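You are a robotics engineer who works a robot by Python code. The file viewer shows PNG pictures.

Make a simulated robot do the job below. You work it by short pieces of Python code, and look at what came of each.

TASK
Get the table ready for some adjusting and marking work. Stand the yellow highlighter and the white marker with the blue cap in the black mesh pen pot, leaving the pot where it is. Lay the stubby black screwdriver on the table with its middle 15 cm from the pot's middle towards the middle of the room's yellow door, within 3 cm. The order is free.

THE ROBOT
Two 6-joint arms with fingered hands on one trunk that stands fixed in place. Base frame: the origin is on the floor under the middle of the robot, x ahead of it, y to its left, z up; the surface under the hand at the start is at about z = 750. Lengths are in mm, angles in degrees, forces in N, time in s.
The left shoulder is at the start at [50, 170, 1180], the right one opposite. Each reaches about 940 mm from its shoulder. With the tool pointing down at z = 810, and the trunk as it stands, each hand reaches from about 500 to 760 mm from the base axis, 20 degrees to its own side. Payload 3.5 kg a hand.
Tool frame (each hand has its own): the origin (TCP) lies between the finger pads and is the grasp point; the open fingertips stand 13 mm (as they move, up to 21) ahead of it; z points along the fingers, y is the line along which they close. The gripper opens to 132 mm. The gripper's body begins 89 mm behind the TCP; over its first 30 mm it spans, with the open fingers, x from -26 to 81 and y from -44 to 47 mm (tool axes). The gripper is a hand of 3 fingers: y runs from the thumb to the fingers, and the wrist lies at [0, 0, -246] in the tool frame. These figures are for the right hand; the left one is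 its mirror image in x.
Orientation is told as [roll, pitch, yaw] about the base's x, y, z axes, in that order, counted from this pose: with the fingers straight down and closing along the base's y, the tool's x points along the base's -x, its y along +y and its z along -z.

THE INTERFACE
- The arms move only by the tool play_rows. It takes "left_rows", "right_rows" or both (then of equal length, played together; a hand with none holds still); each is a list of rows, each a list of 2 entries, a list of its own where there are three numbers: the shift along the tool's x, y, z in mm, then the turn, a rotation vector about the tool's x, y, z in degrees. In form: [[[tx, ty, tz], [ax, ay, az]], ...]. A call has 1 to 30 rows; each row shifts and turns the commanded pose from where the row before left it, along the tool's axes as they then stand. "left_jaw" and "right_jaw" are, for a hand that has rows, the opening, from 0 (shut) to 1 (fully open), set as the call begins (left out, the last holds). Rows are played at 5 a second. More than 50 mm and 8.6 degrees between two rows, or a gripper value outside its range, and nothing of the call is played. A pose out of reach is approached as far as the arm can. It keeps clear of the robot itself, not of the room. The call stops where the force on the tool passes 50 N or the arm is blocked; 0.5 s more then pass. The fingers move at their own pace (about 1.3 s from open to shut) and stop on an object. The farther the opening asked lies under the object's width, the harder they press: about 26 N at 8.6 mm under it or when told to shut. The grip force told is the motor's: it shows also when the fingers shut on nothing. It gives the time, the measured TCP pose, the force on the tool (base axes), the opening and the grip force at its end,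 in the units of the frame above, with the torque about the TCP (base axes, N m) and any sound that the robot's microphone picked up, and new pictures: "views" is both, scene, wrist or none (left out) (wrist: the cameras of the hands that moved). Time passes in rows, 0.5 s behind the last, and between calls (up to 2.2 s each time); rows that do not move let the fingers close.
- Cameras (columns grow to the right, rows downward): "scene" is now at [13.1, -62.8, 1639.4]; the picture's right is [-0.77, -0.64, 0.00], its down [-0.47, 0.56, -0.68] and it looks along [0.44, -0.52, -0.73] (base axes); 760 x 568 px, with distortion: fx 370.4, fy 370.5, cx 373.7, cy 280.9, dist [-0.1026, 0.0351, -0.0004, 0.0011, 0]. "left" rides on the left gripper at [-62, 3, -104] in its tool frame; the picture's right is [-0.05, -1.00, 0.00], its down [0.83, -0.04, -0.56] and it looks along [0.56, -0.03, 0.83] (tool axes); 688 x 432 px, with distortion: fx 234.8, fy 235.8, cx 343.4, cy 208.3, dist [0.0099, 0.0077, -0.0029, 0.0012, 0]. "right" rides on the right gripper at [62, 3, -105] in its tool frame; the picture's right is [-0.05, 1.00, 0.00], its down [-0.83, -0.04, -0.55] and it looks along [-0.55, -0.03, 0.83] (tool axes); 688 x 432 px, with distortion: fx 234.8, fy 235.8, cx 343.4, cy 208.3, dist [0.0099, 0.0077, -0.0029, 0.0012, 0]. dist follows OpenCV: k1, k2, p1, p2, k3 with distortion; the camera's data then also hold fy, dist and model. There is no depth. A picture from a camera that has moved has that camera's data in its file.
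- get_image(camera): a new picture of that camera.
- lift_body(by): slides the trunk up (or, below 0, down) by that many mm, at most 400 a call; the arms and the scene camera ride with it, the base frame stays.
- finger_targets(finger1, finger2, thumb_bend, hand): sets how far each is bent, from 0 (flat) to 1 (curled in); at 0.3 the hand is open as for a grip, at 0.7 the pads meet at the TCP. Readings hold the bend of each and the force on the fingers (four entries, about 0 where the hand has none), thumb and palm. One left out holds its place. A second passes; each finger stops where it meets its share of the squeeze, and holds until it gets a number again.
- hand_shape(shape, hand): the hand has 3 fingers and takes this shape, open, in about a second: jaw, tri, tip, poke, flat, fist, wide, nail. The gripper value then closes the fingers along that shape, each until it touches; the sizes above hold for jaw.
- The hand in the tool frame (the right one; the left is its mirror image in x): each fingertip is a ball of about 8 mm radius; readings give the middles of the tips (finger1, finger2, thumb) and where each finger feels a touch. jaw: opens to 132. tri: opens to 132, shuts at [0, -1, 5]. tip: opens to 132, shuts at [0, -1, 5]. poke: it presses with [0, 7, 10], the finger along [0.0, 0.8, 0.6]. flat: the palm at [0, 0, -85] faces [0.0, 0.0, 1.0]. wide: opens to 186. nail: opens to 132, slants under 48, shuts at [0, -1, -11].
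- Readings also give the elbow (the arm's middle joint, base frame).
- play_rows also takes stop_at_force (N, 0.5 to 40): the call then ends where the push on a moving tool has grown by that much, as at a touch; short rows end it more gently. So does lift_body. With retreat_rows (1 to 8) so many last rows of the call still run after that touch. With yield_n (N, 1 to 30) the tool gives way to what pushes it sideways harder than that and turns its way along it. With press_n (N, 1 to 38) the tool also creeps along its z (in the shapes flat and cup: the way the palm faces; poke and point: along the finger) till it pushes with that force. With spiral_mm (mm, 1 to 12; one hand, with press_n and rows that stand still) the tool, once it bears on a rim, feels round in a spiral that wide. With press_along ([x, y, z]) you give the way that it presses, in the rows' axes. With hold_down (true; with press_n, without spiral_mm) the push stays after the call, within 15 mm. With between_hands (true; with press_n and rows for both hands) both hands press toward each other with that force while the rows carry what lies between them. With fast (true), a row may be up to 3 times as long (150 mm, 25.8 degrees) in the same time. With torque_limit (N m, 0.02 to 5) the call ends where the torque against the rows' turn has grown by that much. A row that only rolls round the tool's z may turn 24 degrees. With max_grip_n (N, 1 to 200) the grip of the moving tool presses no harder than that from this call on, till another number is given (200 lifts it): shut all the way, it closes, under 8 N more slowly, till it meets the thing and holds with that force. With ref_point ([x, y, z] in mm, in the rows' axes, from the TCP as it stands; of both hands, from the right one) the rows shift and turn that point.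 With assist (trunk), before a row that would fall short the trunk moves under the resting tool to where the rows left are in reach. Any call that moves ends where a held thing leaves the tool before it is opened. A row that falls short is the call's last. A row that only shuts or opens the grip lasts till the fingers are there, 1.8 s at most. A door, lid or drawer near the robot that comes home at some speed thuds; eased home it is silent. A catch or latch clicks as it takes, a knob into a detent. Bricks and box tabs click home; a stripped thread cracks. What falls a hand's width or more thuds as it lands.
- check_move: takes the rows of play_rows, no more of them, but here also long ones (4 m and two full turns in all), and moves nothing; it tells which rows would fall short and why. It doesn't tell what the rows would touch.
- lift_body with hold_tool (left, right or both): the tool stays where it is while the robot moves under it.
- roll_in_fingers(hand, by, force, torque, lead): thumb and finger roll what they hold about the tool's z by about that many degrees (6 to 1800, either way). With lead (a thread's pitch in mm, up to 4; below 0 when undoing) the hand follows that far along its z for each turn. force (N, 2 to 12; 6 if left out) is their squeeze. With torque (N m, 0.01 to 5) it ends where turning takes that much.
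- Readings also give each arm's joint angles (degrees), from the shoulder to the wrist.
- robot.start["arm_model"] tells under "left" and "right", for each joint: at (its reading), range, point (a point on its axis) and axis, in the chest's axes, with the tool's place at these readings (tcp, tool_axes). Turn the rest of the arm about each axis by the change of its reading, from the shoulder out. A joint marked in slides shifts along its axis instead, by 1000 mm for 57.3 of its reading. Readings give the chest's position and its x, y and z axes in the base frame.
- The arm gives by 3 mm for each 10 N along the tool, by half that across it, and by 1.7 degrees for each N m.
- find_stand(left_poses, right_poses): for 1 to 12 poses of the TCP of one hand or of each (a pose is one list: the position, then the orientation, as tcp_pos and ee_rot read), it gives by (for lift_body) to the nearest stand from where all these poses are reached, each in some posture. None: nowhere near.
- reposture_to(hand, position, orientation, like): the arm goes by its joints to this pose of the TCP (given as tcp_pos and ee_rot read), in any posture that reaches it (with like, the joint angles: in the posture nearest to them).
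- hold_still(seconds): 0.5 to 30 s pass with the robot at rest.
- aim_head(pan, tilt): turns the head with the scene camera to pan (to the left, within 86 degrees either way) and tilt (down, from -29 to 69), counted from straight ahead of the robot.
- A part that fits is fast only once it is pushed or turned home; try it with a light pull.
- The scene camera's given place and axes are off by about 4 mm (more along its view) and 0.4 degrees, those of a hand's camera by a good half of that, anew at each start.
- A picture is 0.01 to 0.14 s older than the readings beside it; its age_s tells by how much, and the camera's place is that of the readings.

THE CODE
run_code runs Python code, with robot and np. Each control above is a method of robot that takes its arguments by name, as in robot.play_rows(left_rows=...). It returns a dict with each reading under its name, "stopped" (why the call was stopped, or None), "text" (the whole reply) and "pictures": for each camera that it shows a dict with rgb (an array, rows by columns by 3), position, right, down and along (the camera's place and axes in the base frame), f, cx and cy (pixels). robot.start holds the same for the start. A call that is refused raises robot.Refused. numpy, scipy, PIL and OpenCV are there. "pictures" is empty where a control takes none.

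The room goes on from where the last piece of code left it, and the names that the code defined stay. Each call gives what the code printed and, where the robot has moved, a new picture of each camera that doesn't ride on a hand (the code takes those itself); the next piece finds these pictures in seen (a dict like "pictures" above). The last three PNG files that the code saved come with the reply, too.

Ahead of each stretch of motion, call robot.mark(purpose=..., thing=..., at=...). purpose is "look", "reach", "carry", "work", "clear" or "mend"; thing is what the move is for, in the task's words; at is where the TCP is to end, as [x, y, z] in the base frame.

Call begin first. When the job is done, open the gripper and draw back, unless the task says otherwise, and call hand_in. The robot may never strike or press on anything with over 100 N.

Request:
begin()

```text
The code runs in /workdir/runs/start0.
time: 0.0
left_tcp_pos: [606.7, -118.4, 1111.1]
left_ee_rot: [0.0, 0.1, 0.1]
left_ft_force: [0.2, 0.0, -0.2]
left_moment: [-0.04, 0.02, 0.0]
left_opening: 131.9
left_gripper_force: 0.0
left_shape: jaw
left_bend: [0.3, 0.3, 0.3]
left_finger forces: [0.0, 0.0, 0.1, 0.0, 0.0, 0.1]
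left_fingertips: [[-12.3, 73.4, 5.1], [11.9, 74.2, 4.4], [0.7, -75.8, 4.6]]
left_joint angles: [-27.4, 105.8, 0.0, 13.2, 0.0, -105.8, 117.4]
left_elbow: [520.6, -74.6, 1331.4]
right_tcp_pos: [399.6, -475.0, 1148.2]
right_ee_rot: [-0.2, 0.0, 0.2]
right_ft_force: [0.0, 0.5, -0.2]
right_moment: [0.02, 0.01, 0.02]
right_opening: 131.9
right_gripper_force: 0.1
right_shape: jaw
right_bend: [0.3, 0.3, 0.3]
right_finger forces: [0.0, 0.1, 0.0, 0.1, 0.0, 0.1]
right_fingertips: [[11.8, 74.0, 4.6], [-12.3, 74.4, 5.6], [0.0, -75.1, 4.1]]
right_joint angles: [41.0, 115.0, 0.0, 5.2, -0.1, -115.0, -131.2]
right_elbow: [328.6, -415.1, 1354.8]
trunk travel left (down, up): [-665.0, 45.0]
chest position: [1.1, 0.1, 1178.7]
chest axes: [[1.0, 0.0002, -0.0008], [-0.0002, 1.0, 0.0007], [0.0008, -0.0007, 1.0]]
head pan, tilt: [-50.0, 47.1]
at 0 s; pictures: scene
```

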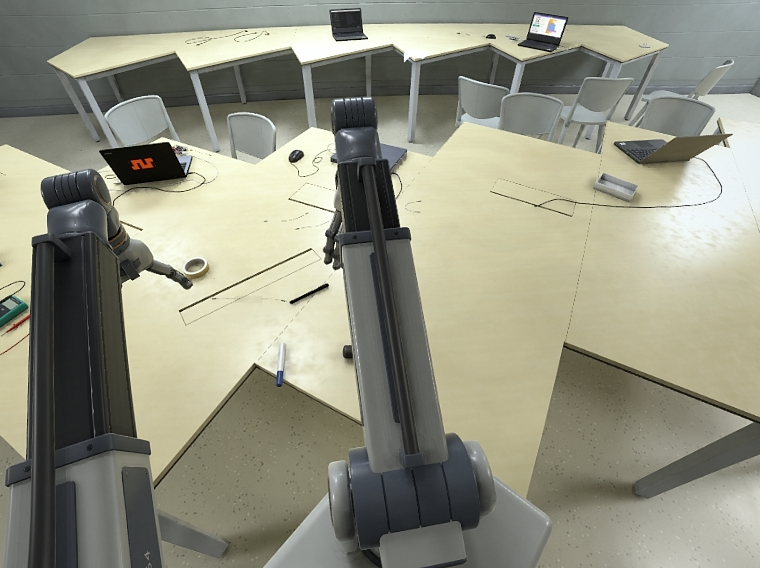

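```python
from PIL import Image
import cv2, json
print(robot.start.keys())
print(json.dumps(robot.start["arm_model"], default=str))
pics={}
for c in ["scene","left","right"]:
    r=robot.get_image(camera=c)
    p=r["pictures"][c]
    pics[c+"0"]=p
    print(c,{k:v for k,v in p.items() if k!="rgb"})
    im=Image.fromarray(p["rgb"])
    im=im.resize((im.width*2,im.height*2),Image.LANCZOS)
    im.save(f"{c}0.png")
```

```text
dict_keys(['stopped', 'text', 'time', 'left_tcp_pos', 'left_ee_rot', 'left_ft_force', 'left_moment', 'left_opening', 'left_gripper_force', 'left_shape', 'left_bend', 'left_finger forces', 'left_fingertips', 'left_joint angles', 'left_elbow', 'right_tcp_pos', 'right_ee_rot', 'right_ft_force', 'right_moment', 'right_opening', 'right_gripper_force', 'right_shape', 'right_bend', 'right_finger forces', 'right_fingertips', 'right_joint angles', 'right_elbow', 'trunk travel left (down, up)', 'chest position', 'chest axes', 'head pan, tilt', 'pictures', 'arm_model'])
{"left": {"at": [-27.41, 105.82, 0.0, 13.21, 0.01, -105.8, 117.43], "range": [[-107.0, 107.0], [38.0, 138.0], [0.0, 0.0], [0.0, 16.0], [-164.0, 164.0], [-115.0, 115.0], [-172.0, 172.0]], "point": [[49.1, 170.8, -129.3], [49.0, 170.9, 0.7], [305.2, 38.0, 82.7], [519.2, -72.9, 151.3], [519.2, -72.9, 151.3], [604.6, -117.2, 178.7], [604.7, -117.3, 113.7]], "axis": [[-0.0008, 0.0007, 1.0], [-0.4604, -0.8877, 0.0003], [0.0, 0.0, 0.0], [0.8539, -0.4428, 0.2736], [-0.8539, 0.4428, -0.2736], [-0.4604, -0.8877, 0.0005], [-0.0009, 0.001, 1.0]], "slides": [false, false, false, true, false, false, false], "tcp": [604.8, -117.4, -67.7], "tool_axes": [[-1.0, -0.0003, -0.0009], [-0.0003, 1.0, -0.001], [0.0009, -0.001, -1.0]]}, "right": {"at": [41.04, 115.04, 0.0, 5.16, -0.09, -114.96, -131.24], "range": [[-107.0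, 107.0], [38.0, 138.0], [0.0, 0.0], [0.0, 16.0], [-164.0, 164.0], [-115.0, 115.0], [-172.0, 172.0]], "point": [[49.1, -169.2, -129.1], [49.0, -169.1, 0.9], [253.9, -347.5, 128.2], [329.1, -412.9, 174.9], [329.1, -412.9, 174.9], [397.4, -472.4, 217.3], [397.5, -472.5, 152.3]], "axis": [[0.0008, -0.0007, -1.0], [-0.6566, -0.7542, 0.0], [0.0, 0.0, 0.0], [0.683, -0.5946, 0.4242], [0.683, -0.5946, 0.4242], [-0.6571, -0.7538, 0.0014], [0.0009, -0.0026, -1.0]], "slides": [false, false, false, true, false, false, false], "tcp": [397.6, -473.0, -29.1], "tool_axes": [[-1.0, -0.0028, -0.0009], [-0.0028, 1.0, -0.0026], [0.0009, -0.0026, -1.0]]}}
scene {'position': array([  13.1,  -62.8, 1639.4]), 'right': array([-7.657e-01, -6.432e-01,  1.000e-04]), 'down': array([-0.4715,  0.5611, -0.6803]), 'along': array([ 0.4375, -0.521 , -0.7329]), 'f': 370.4, 'cx': 373.7, 'cy': 280.9, 'fy': 370.5, 'dist': array([-0.1026,  0.0351, -0.0004,  0.0011,  0.    ]), 'model': 'radial', 'age_s': 0.032}
left {'position': array([ 669. , -114.2, 1214.4]), 'right': array([ 0.0513, -0.9987,  0.    ]), 'down': array([-0.83  , -0.0427,  0.556 ]), 'along': array([-0.5553, -0.0285, -0.8312]), 'f': 234.8, 'cx': 343.4, 'cy': 208.3, 'fy': 235.8, 'dist': array([ 0.0099,  0.0077, -0.0029,  0.0012,  0.    ]), 'model': 'radial', 'age_s': 0.04}
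right {'position': array([ 338.8, -471.3, 1252.3]), 'right': array([ 0.0484,  0.9988, -0.0014]), 'down': array([ 0.8325, -0.0396,  0.5526]), 'along': array([ 0.5519, -0.0279, -0.8334]), 'f': 234.8, 'cx': 343.4, 'cy': 208.3, 'fy': 235.8, 'dist': array([ 0.0099,  0.0077, -0.0029,  0.0012,  0.    ]), 'model': 'radial', 'age_s': 0.052}
at 0 s; pictures: scene0.png, left0.png, right0.png
```

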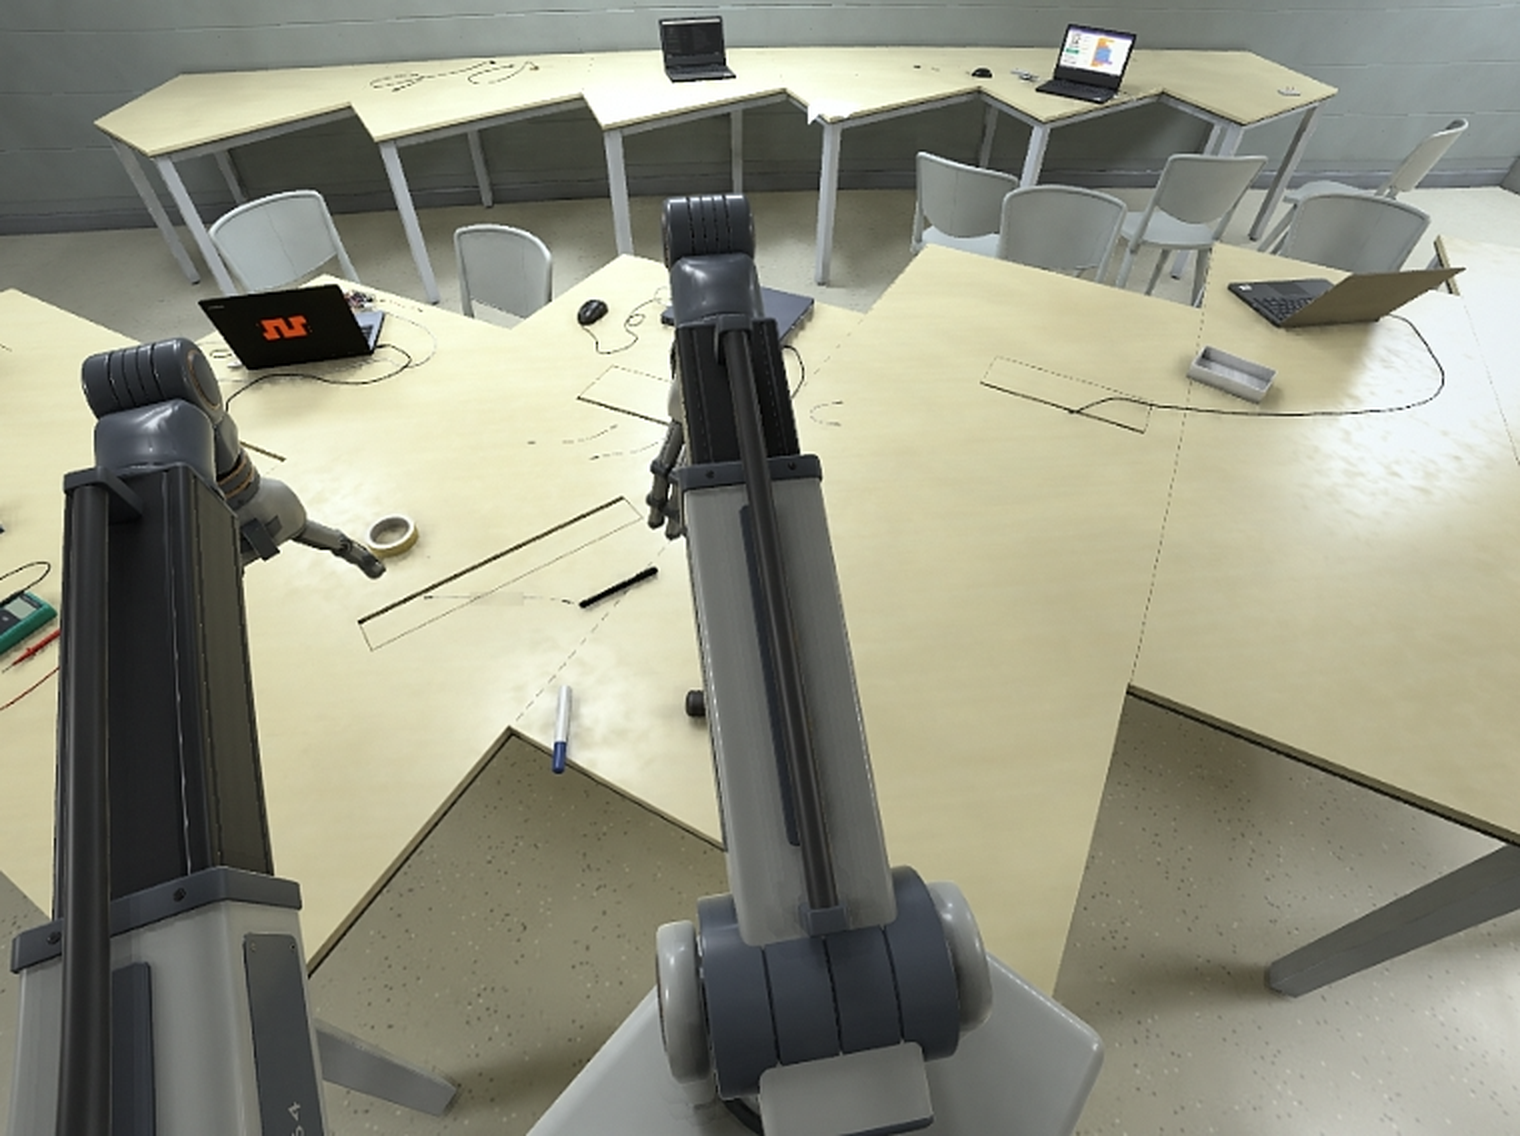

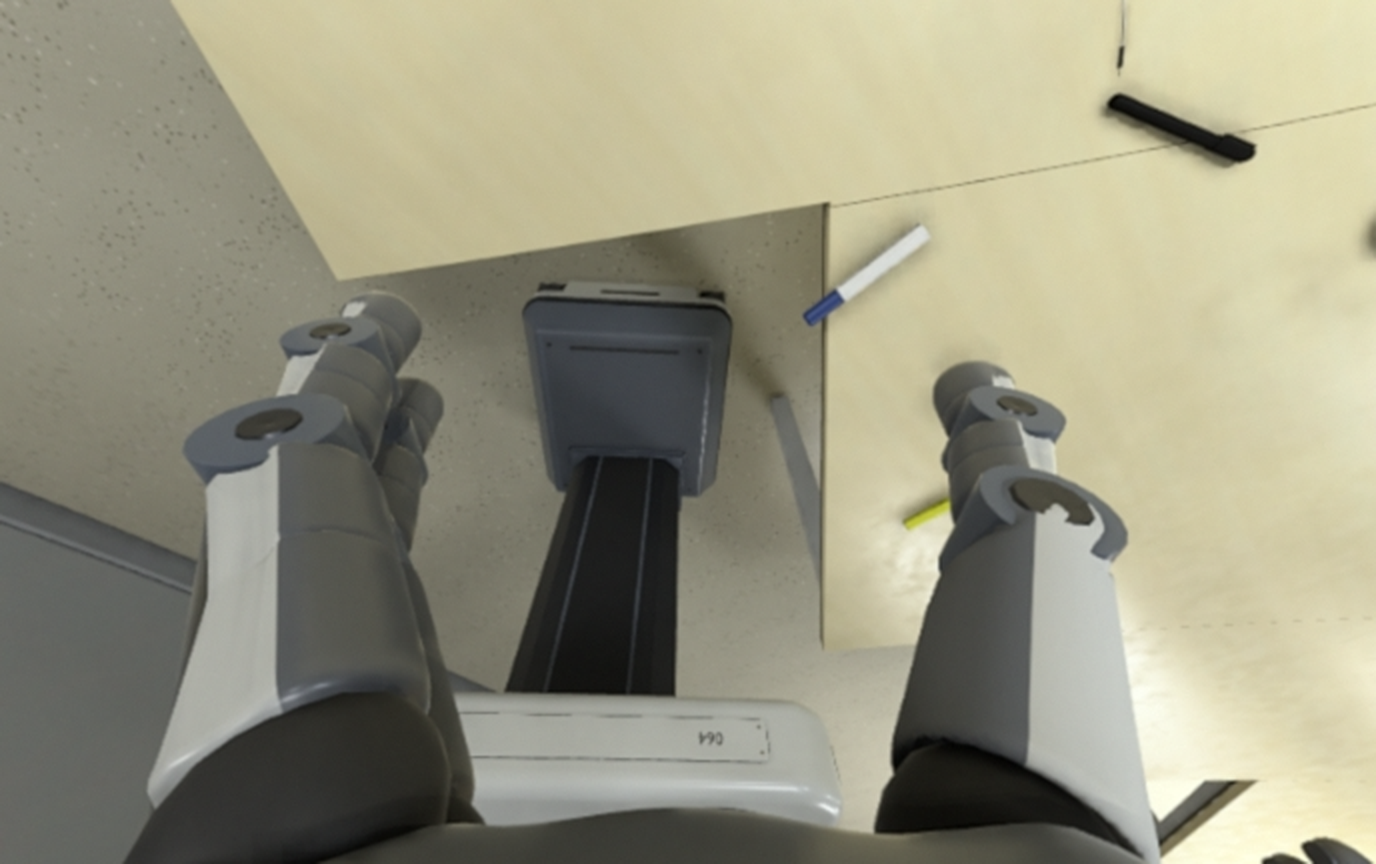

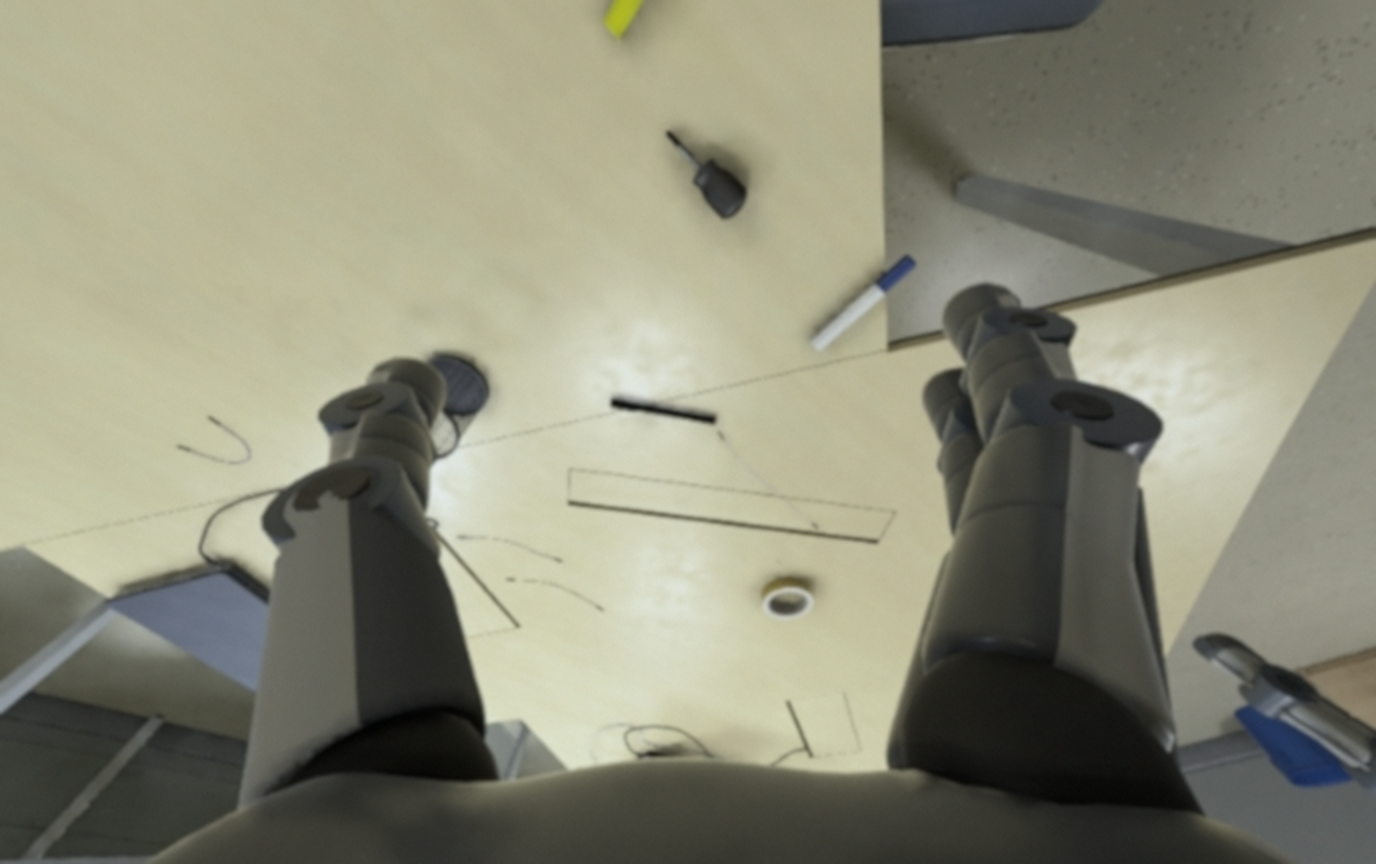

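```python
from scipy.spatial.transform import Rotation as Rot
def K(p): return np.array([[p['f'],0,p['cx']],[0,p['fy'],p['cy']],[0,0,1.]])
def Rc(p): return np.array([p['right'],p['down'],p['along']],float).T
def ray(p,u,v):
    x=cv2.undistortPointsIter(np.array([[[u,v]]],float),K(p),np.array(p['dist'],float),None,None,(cv2.TERM_CRITERIA_COUNT|cv2.TERM_CRITERIA_EPS,100,1e-9))[0,0]
    d=Rc(p)@np.array([x[0],x[1],1.]); return np.array(p['position'],float), d/np.linalg.norm(d)
def onz(p,u,v,z):
    o,d=ray(p,u,v); return o+d*(z-o[2])/d[2]
def proj(p,X):
    X=np.atleast_2d(np.array(X,float)); c=(X-np.array(p['position']))@Rc(p)
    uv,_=cv2.projectPoints(c,np.zeros(3),np.zeros(3),K(p),np.array(p['dist'],float)); return uv[:,0]
def tri(*obs):
    A=np.zeros((3,3));b=np.zeros(3);rs=[]
    for p,u,v in obs:
        o,d=ray(p,u,v);M=np.eye(3)-np.outer(d,d);A+=M;b+=M@o;rs.append((o,M))
    X=np.linalg.solve(A,b); return X,[float(np.linalg.norm(M@(X-o))) for o,M in rs]
def save(p,name,s=2,box=None):
    im=Image.fromarray(p['rgb'])
    if box: im=im.crop(box)
    im.resize((int(im.width*s),int(im.height*s)),Image.LANCZOS).save(name)
np.set_printoptions(precision=1,suppress=True)
S,L,Rr=pics['scene0'],pics['left0'],pics['right0']
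h=lambda a:(a-0.5)/2
print('corner',tri((S,h(511),h(727)),(L,h(829),h(204)),(Rr,h(888),h(349))))
print('marker white end',tri((S,h(565),h(687)),(L,h(925),h(232)),(Rr,h(816),h(345))))
print('marker blue end',tri((S,h(558),h(771)),(L,h(808),h(320)),(Rr,h(912),h(260))))
print('black pen',tri((S,h(581),h(605)),(L,h(1110),h(100)),(Rr,h(716),h(419))),tri((S,h(657),h(570)),(L,h(1254),h(152)),(Rr,h(612),h(402))))
print('screwdriver',onz(Rr,h(668),h(132),755),onz(Rr,h(735),h(210),765))
print('highl',onz(Rr,h(612),h(35),757),onz(L,h(906),h(525),757))
print('pot',onz(Rr,h(455),h(385),750))
robot.mark(purpose="look",thing="the room's yellow door",at=[399.6,-475,1148.2])
r=robot.aim_head(pan=40,tilt=12)
pics['s_a']=r['pictures']['scene'];save(pics['s_a'],'s_a.png')
```

```text
corner (array([ 594.6, -248.1,  745.5]), [2.8290378122177495, 1.4138701239978415, 3.909283277102798])
marker white end (array([ 577.9, -336.7,  760.1]), [2.8872583898577524, 0.9852205619401055, 3.649862427843198])
marker blue end (array([ 488.2, -246.9,  756.9]), [2.400063622216126, 0.9696173100031977, 2.888627229545938])
black pen (array([ 679.2, -453. ,  752.7]), [3.9079921458247555, 1.3588670276298307, 4.339816314793227]) (array([ 645. , -584.1,  753.4]), [1.4507094101258131, 3.9485220870866606, 3.7795852591945716])
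screwdriver [ 360.8 -490.7  755. ] [ 426.5 -430.5  765. ]
highl [ 292.4 -531.6  757. ] [ 200.2 -440.2  757. ]
pot [ 611.4 -770.7  750. ]
at 2 s; pictures: scene, s_a.png
```

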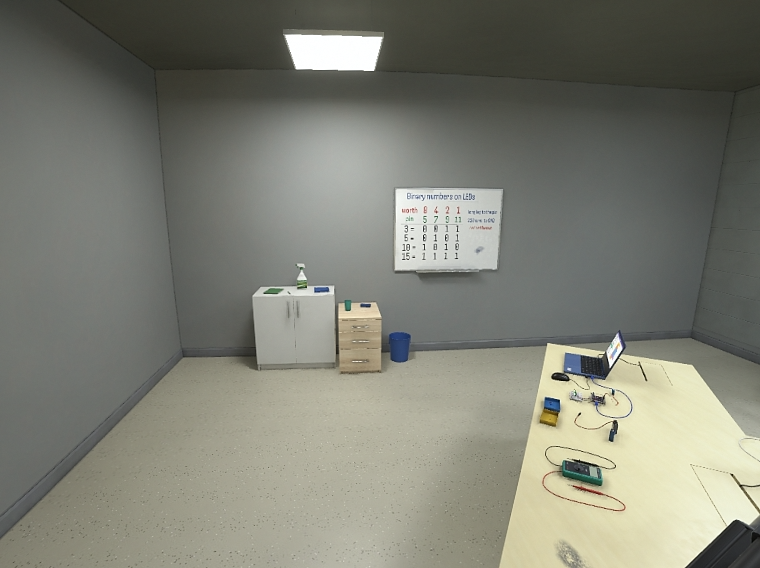

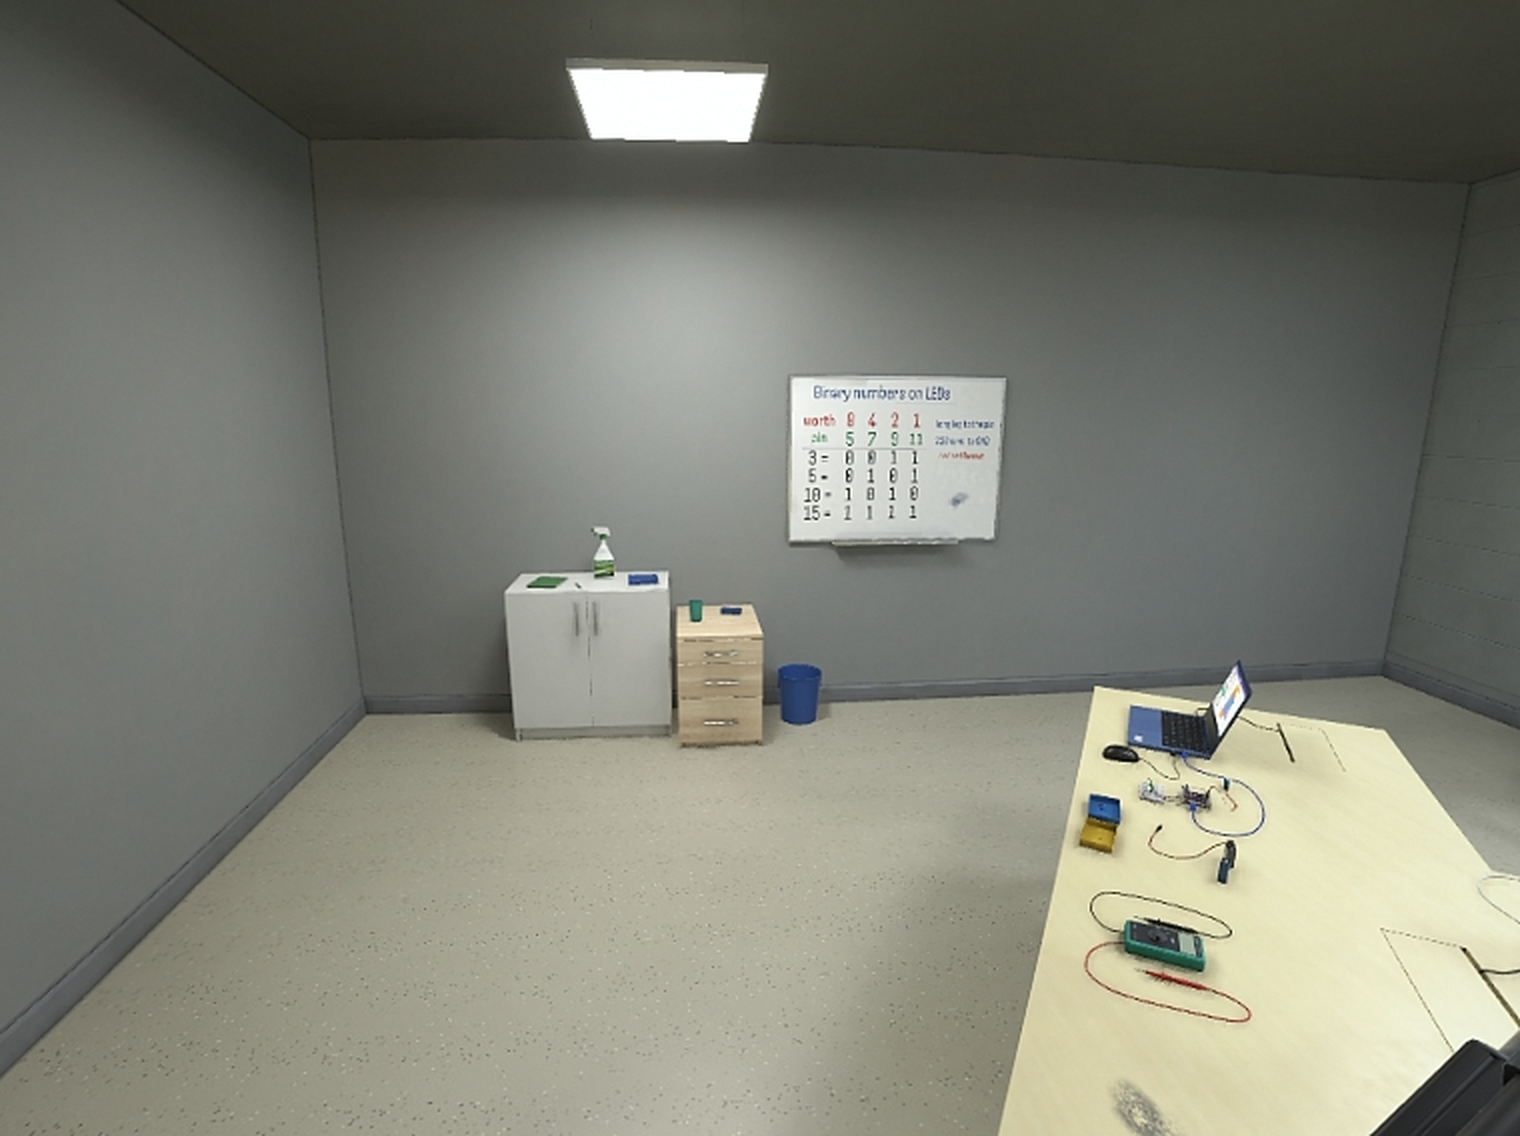

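```python
r=robot.aim_head(pan=-86,tilt=20)
pics['s_b']=r['pictures']['scene'];save(pics['s_b'],'s_b.png')
```

```text
at 5 s; pictures: scene, s_b.png
```

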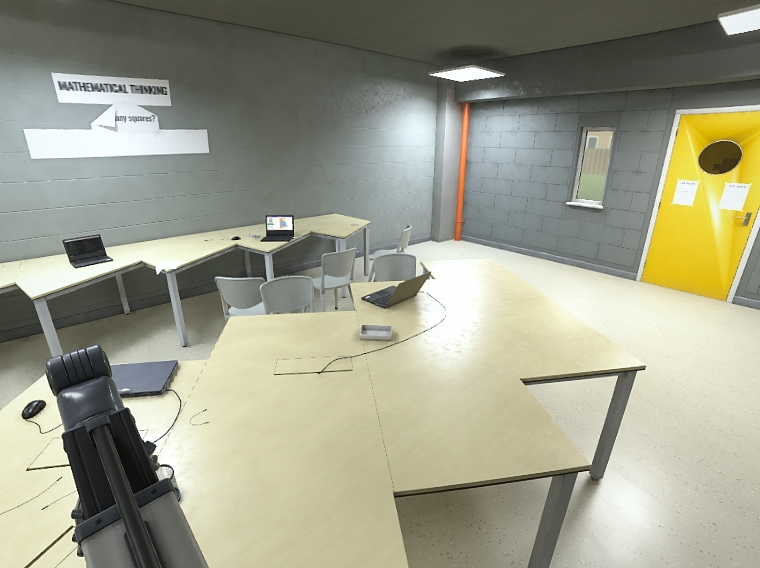

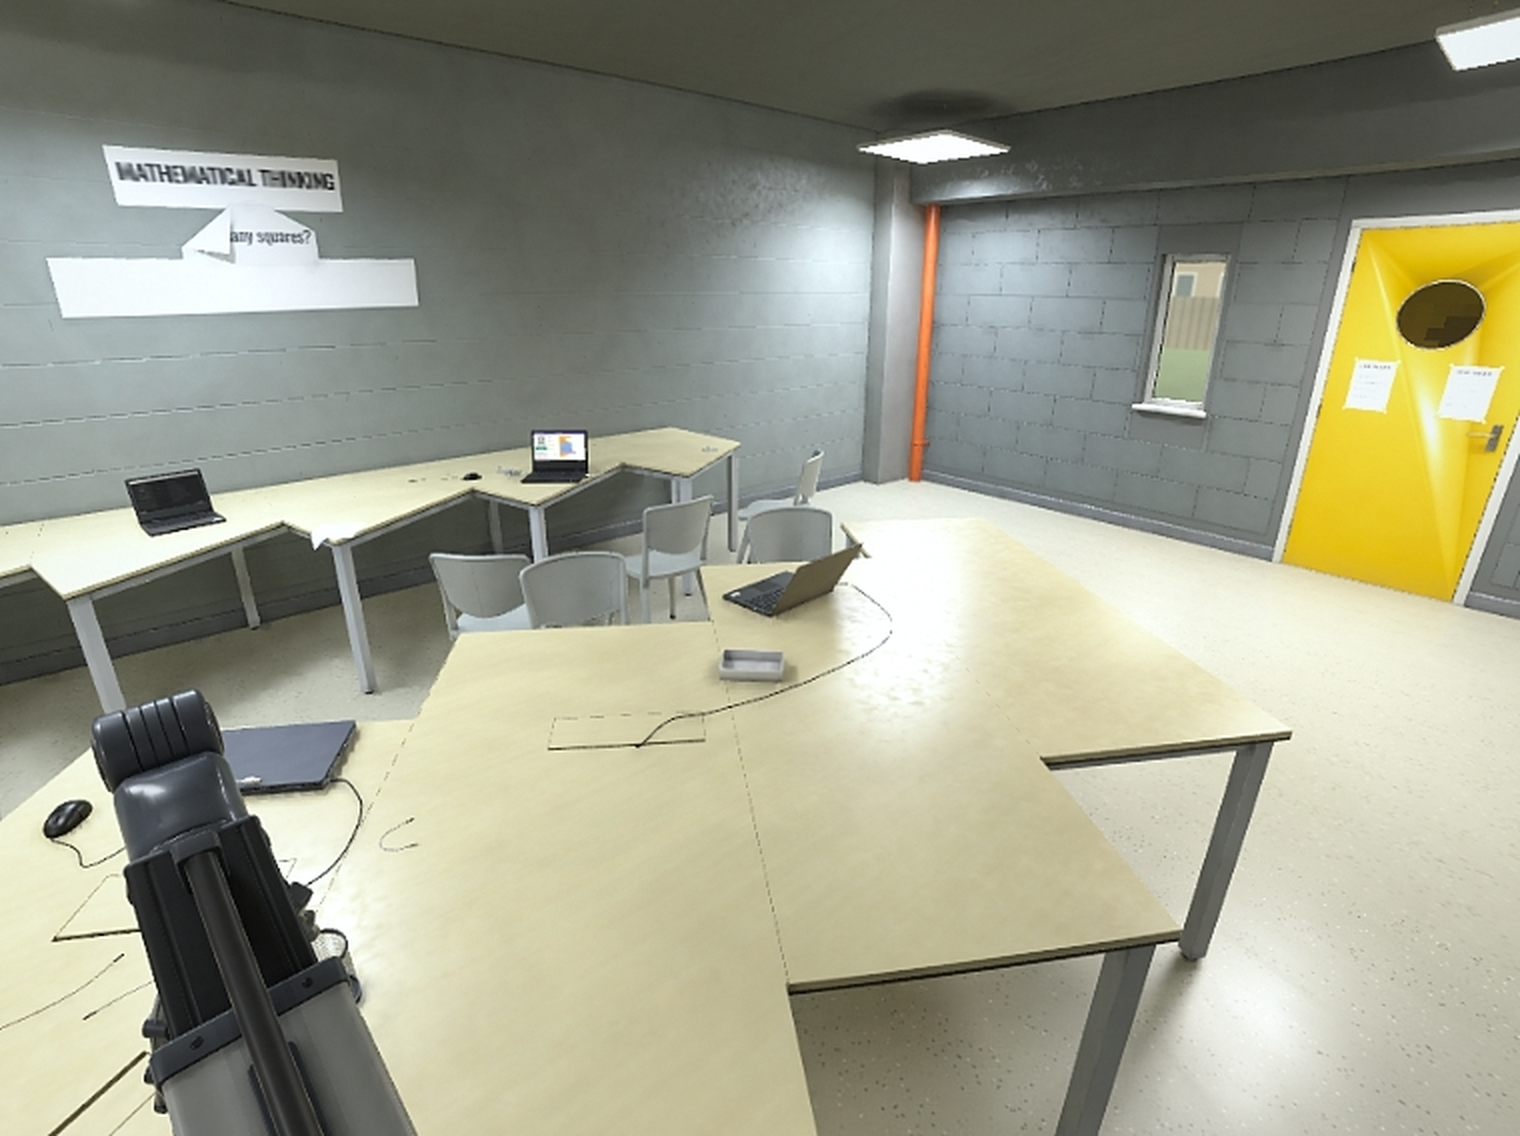

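```python
B=pics['s_b']
d1=onz(B,h(1282),h(562),0);d2=onz(B,h(1452),h(602),0)
door=(d1+d2)/2
print(d1,d2,np.linalg.norm(d1-d2),door)
print(B['position'])
potg=np.array([611,-771,750.])
dv=(door-potg)[:2];dv/=np.linalg.norm(dv);print(dv*100,potg[:2]+150*dv)
save(B,'c1.png',8,(130,430,220,520))
save(Rr,'c2.png',8,(180,150,280,250))
robot.mark(purpose="look",thing="pens, screwdriver and pen pot",at=[399.6,-475,1148.2])
r=robot.aim_head(pan=-62,tilt=50)
pics['s_c']=r['pictures']['scene'];save(pics['s_c'],'s_c.png')
```

```text
[-3394.5 -4966.4     0. ] [-4049.7 -4296.3     0. ] 937.177439228501 [-3722.1 -4631.3     0. ]
[ -31.8  -95.3 1681.4]
[-74.7 -66.5] [ 499.  -870.8]
at 6 s; pictures: scene, c1.png, c2.png, s_c.png
```

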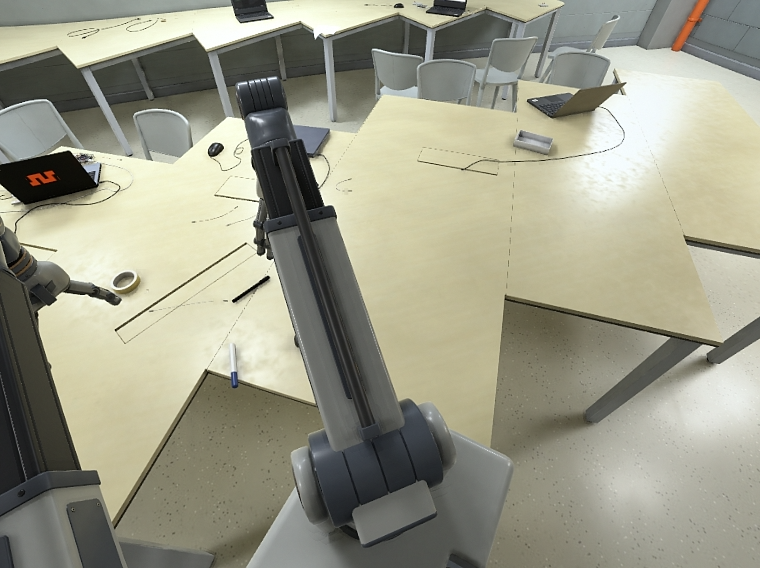

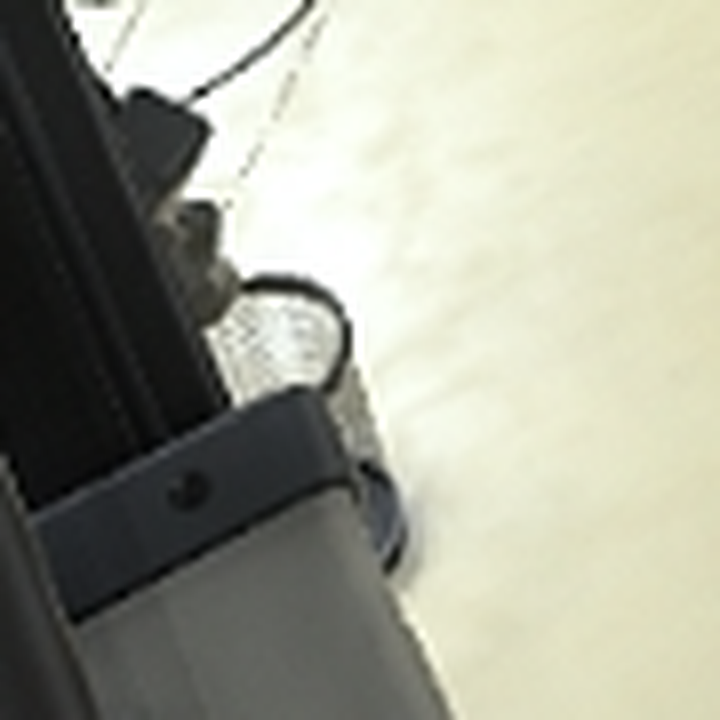

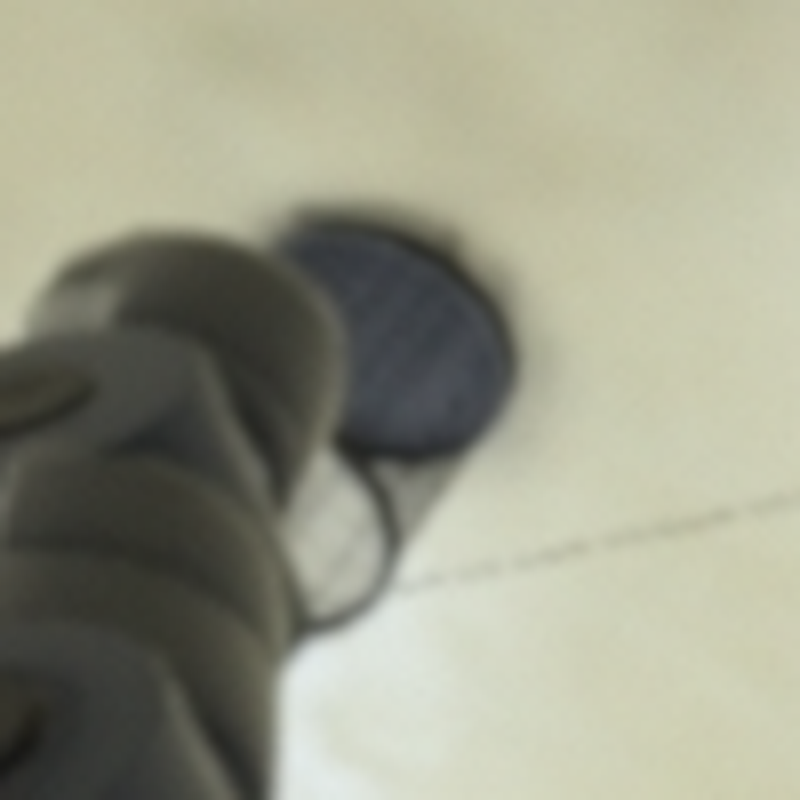

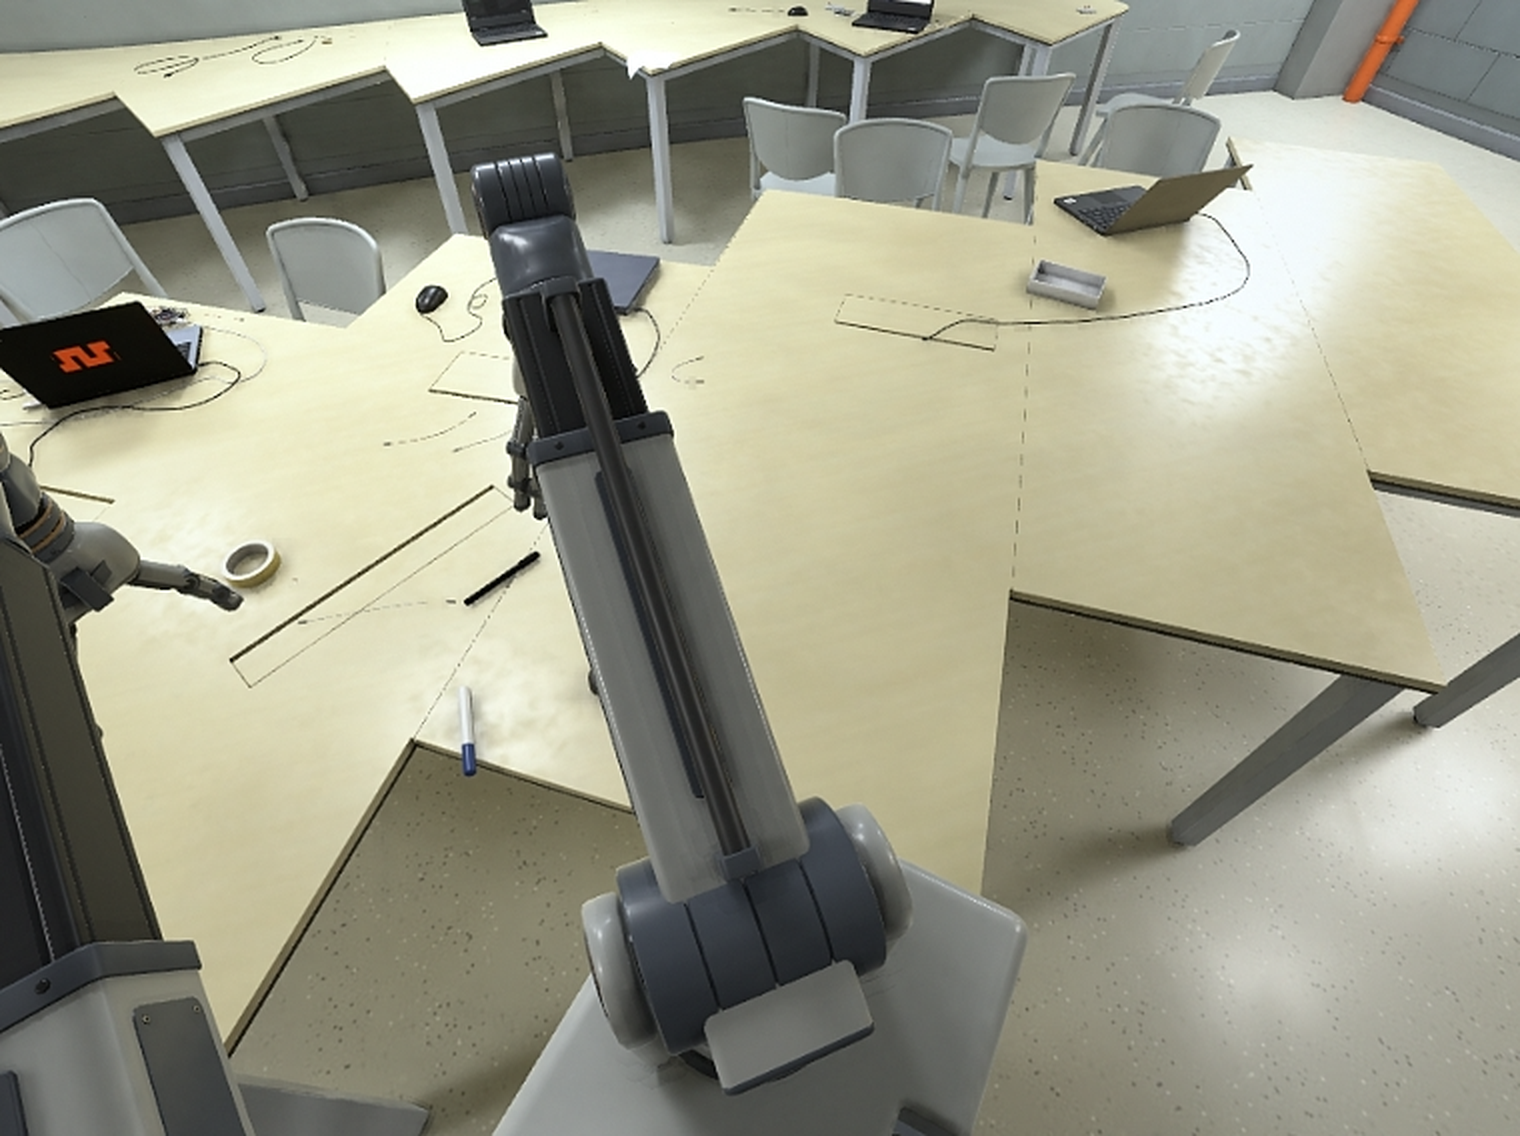

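```python
R0=np.diag([-1.,1,-1])
def rpy2R(a): return Rot.from_euler('xyz',a,degrees=True).as_matrix()@R0
def R2rpy(R): return Rot.from_matrix(R@R0.T).as_euler('xyz',degrees=True)
AM=robot.start['arm_model']['right']
def fk(q,chest=np.array([1.1,0.1,1178.7])):
    T=np.eye(4)
    for i in range(7):
        ax=np.array(AM['axis'][i]);d=q[i]-AM['at'][i]
        if np.linalg.norm(ax)<.5: continue
        ax=ax/np.linalg.norm(ax);M=np.eye(4)
        if AM['slides'][i]: M[:3,3]=ax*d*1000/57.3
        else:
            Rm=Rot.from_rotvec(ax*np.radians(d)).as_matrix();pt=np.array(AM['point'][i]);M[:3,:3]=Rm;M[:3,3]=pt-Rm@pt
        T=T@M
    p=T[:3,:3]@np.array(AM['tcp'])+T[:3,3];R=T[:3,:3]@np.array(AM['tool_axes']).T
    return p+chest,R
from scipy.optimize import least_squares
def ik(p,R,q0,dz=0):
    idx=[0,1,3,4,5,6];ch=np.array([1.1,0.1,1178.7+dz])
    def f(x):
        q=np.zeros(7);q[idx]=x;pp,RR=fk(q,ch)
        return np.r_[pp-p,200*Rot.from_matrix(RR@R.T).as_rotvec(),1e-3*(x-np.array(q0)[idx])]
    s=least_squares(f,np.array(q0,float)[idx]);q=np.zeros(7);q[idx]=s.x;return q
def Rtool(az,tilt,camout=True):
    # fingers lean by tilt (from straight down) toward azimuth az; camout: camera (tool +x) on the az/upper side
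    a=np.radians(az);t=np.radians(tilt);u=np.array([np.cos(a),np.sin(a),0]);ez=np.array([0,0,1.])
    z=np.sin(t)*u-np.cos(t)*ez;x=np.cos(t)*u+np.sin(t)*ez
    if not camout:x=-x
    return np.array([x,np.cross(z,x),z]).T
q0=AM['at']
print('marker camin',ik([520,-279,765],Rtool(-45,0,False),q0))
print('marker camout',ik([553,-312,765],Rtool(-45,0,True),[16,70,0,8,0,-70,100]))
print('highl camout',ik([267,-507,765],Rtool(-45,0,True),[56,70,0,2,0,-70,80]))
for t in (60,70,80,90):
    print('pot',t,ik([611,-771,880],Rtool(-47,t,True),[47,70,0,12,0,-10,90]),ik([611,-771,880],Rtool(-47,t,True),[47,70,0,12,0,-10,90],-100))
for t in (30,35,40,45,50):
  for dz in (0,-100,-150):
    print('sd',t,dz,ik([488,-854,768],Rtool(-57,t,True),[57,70,0,12,0,-10,90],dz),ik([412,-444,768],Rtool(-137,t,True),[20,70,0,8,0,-60,170],dz),ik([412,-444,768],Rtool(43,t,True),[50,70,0,8,0,-60,0],dz))
save(L,'c1.png',8,(390,100,480,180))
save(S,'c2.png',10,(250,330,320,400))
save(Rr,'c3.png',6,(280,0,400,130))
```

```text
marker camin [ 13.2  70.7   0.    5.2   0.  -70.8 -58.2]
marker camout [ 15.9  72.1   0.    7.4   0.  -72.2 119.1]
highl camout [ 57.3  67.2   0.    0.9  -0.  -67.3  77.7]
pot 60 [ 47.   73.8   0.   12.3   0.1 -13.8  89.8] [ 47.   82.8   0.   11.1   0.1 -22.8  89.9]
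pot 70 [ 47.   69.9   0.   12.  -38.8   0.  128.7] [47.  78.9  0.  10.4  0.2 -9.  89.7]
pot 80 [47.  66.1  0.  12.3 -0.2 13.9 90.2] [47.  74.8  0.  10.4 -0.5  5.1 90.5]
pot 90 [47.  62.5  0.  13.2 -0.1 27.5 90.1] [47.  70.8  0.  10.9 -0.1 19.1 90.1]
sd 30 0 [ 57.5  73.9   0.   17.1   0.3 -44.   89.3] [ 22.9  67.9   0.    6.3 -27.4 -82.2 211.3] [ 52.9  66.2   0.    4.1  31.4 -72.4 -17.3]
sd 30 -100 [ 57.5  81.8   0.   15.9   0.3 -51.9  89.4] [ 22.9  78.6   0.    4.6 -27.2 -91.7 206.4] [ 52.9  77.6   0.    2.3  30.1 -82.3 -11.3]
sd 30 -150 [ 57.5  85.9   0.   15.6   0.3 -56.   89.4] [ 22.9  84.3   0.    4.2 -27.4 -96.8 203.8] [ 52.9  83.8   0.    1.9  29.8 -87.6  -8.2]
sd 35 0 [ 57.5  72.6   0.   16.2   0.5 -37.7  89.2] [ 21.   67.1   0.    6.9 -31.1 -85.1 213.7] [ 55.2  65.1   0.    4.5  36.1 -74.3 -21.1]
sd 35 -100 [ 57.5  80.7   0.   14.9   0.4 -45.7  89.3] [ 21.   77.5   0.    5.2 -31.1 -94.  208.4] [ 55.2  76.3   0.    2.6  34.8 -83.5 -14.5]
sd 35 -150 [ 57.5  84.9   0.   14.6   0.4 -49.9  89.3] [ 21.   83.1   0.    4.7 -31.4 -98.7 205.5] [ 55.2  82.4   0.    2.1  34.6 -88.5 -11. ]
sd 40 0 [ 57.5  71.1   0.   15.6   0.6 -31.2  89.1] [ 19.3  66.2   0.    7.6 -34.7 -88.  215.9] [ 57.3  63.9   0.    5.   40.6 -76.5 -24.7]
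sd 40 -100 [ 57.5  79.3   0.   14.1   0.5 -39.4  89.2] [ 19.3  76.3   0.    5.8 -34.9 -96.3 210.1] [ 57.3  74.8   0.    3.   39.4 -84.9 -17.5]
sd 40 -150 [ 57.5  83.6   0.   13.7   0.5 -43.6  89.3] [  19.3   81.7    0.     5.2  -35.4 -100.8  206.9] [ 57.3  80.8   0.    2.4  39.2 -89.6 -13.7]
sd 45 0 [ 57.5  69.6   0.   15.    0.9 -24.6  88.8] [ 17.7  65.1   0.    8.4 -38.1 -91.  217.7] [ 59.3  62.6   0.    5.5  44.7 -78.9 -27.9]
sd 45 -100 [ 57.5  77.8   0.   13.4   0.7 -32.9  89. ] [ 17.7  75.    0.    6.4 -38.6 -98.7 211.5] [ 59.3  73.2   0.    3.4  43.8 -86.6 -20.3]
sd 45 -150 [ 57.5  82.1   0.   12.9   0.6 -37.2  89.1] [  17.7   80.3    0.     5.8  -39.2 -102.9  208.1] [ 59.2  79.1   0.    2.7  43.7 -90.8 -16.3]
sd 50 0 [ 57.6  67.9   0.   14.5   1.3 -17.9  88.4] [ 16.3  64.    0.    9.1 -41.3 -94.  219.2] [ 61.   61.2   0.    6.1  48.7 -81.6 -30.7]
sd 50 -100 [ 57.5  76.1   0.   12.8   0.9 -26.2  88.8] [  16.3   73.6    0.     7.   -42.2 -101.2  212.8] [ 61.   71.6   0.    3.8  48.  -88.5 -22.9]
sd 50 -150 [ 57.5  80.5   0.   12.2   0.8 -30.6  88.9] [  16.3   78.7    0.     6.4  -43.  -105.   209.2] [ 61.   77.3   0.    3.   48.  -92.3 -18.6]
at 6 s; pictures: c1.png, c2.png, c3.png
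```

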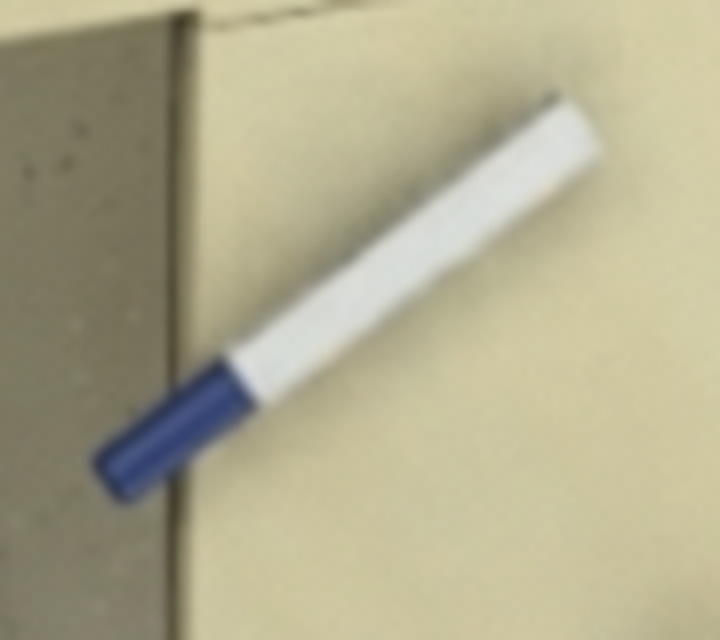

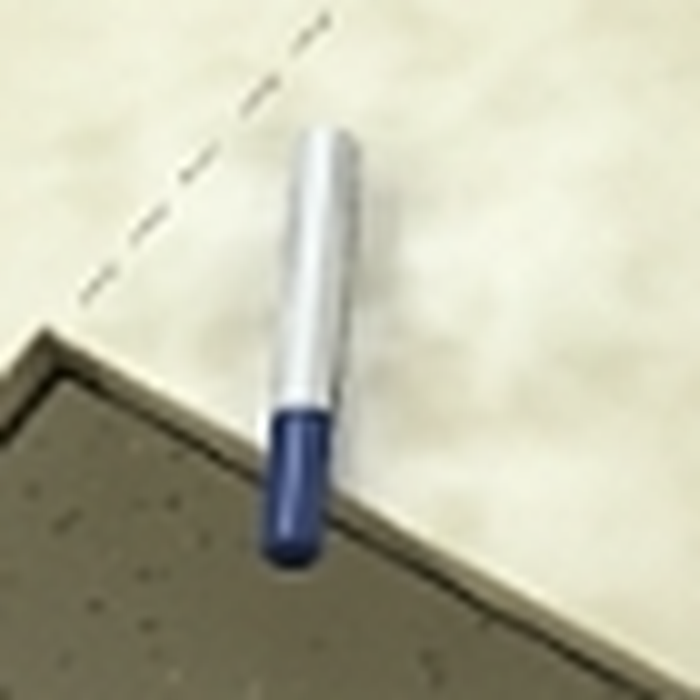

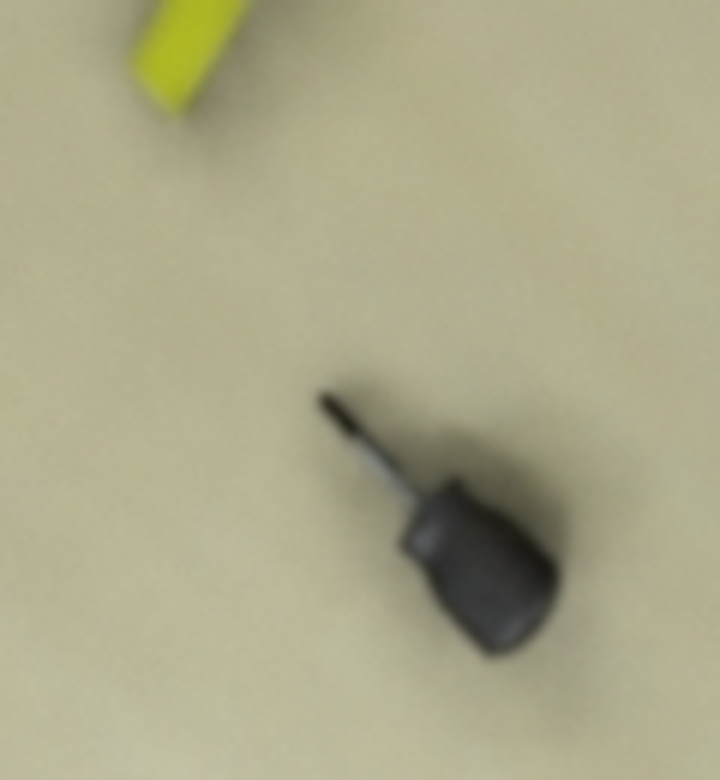

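```python
last=robot.get_image(camera='right')
def cur(r=None):
    r=r or last
    return np.array(r['right_tcp_pos'],float),rpy2R(r['right_ee_rot'])
def torows(poses,start):
    p,R=start;rows=[]
    for P,Q in poses:
        rows.append([(R.T@(np.array(P)-p)).tolist(),np.degrees(Rot.from_matrix(R.T@Q).as_rotvec()).tolist()]);p,R=np.array(P,float),Q
    return rows
def rowmax(rows): return max(np.linalg.norm(r[0]) for r in rows),max(np.linalg.norm(r[1]) for r in rows)
def ease(n,a=0.2):
    t=(np.arange(n)+.5)/n;v=np.minimum(1,np.minimum(t,1-t)/a+0.15);s=np.cumsum(v);return s/s[-1]
def bez(P,s):
    P=[np.array(x,float) for x in P]
    while len(P)>1:P=[(1-s)*a+s*b for a,b in zip(P[:-1],P[1:])]
    return P[0]
def show(r):
    for k in ['stopped','time','right_tcp_pos','right_ee_rot','right_ft_force','right_moment','right_opening','right_gripper_force','right_finger forces','right_fingertips','right_joint angles','chest position']:
        print(k,r.get(k))
    t=r['text']
    print([l for l in t.split('\n') if not l.startswith(('left_','right_','chest','trunk','head','time'))])
last=robot.start
p0,Rs=cur()
goal=np.array([562,-321,850.])
poses=[(bez([p0,[500,-400,1080],[562,-330,940],goal],s),rpy2R([0,0,-225*s])) for s in ease(30,0.1)]
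rows=torows(poses,(p0,Rs));print(rowmax(rows))
print(robot.check_move(right_rows=rows)['text'])
robot.mark(purpose="reach",thing="white marker with the blue cap",at=goal.tolist())
last=robot.hand_shape(shape='nail',hand='right');show(last)
```

```text
(np.float64(15.42834894979179), np.float64(8.064516129032281))
every row is in reach
right fingertips at the last pose, as now bent (base frame): [[517.0, -380.0, 846.0], [500.0, -363.0, 846.0], [614.0, -266.0, 848.0]]
stopped None
time 6.8
right_tcp_pos [399.8, -474.9, 1148.3]
right_ee_rot [-0.1, 0.1, 0.2]
right_ft_force [1.3, -0.1, 0.0]
right_moment [0.01, 0.0, 0.01]
right_opening 131.9
right_gripper_force 0.0
right_finger forces [0.0, 0.0, 0.0, 0.0, 0.0, 0.0]
right_fingertips [[11.8, 74.0, 4.6], [-12.3, 74.4, 5.6], [0.0, -75.1, 4.1]]
right_joint angles [41.0, 115.0, 0.0, 5.2, -0.1, -115.0, -131.2]
chest position [1.1, 0.1, 1178.6]
[]
at 7 s; pictures: scene
```

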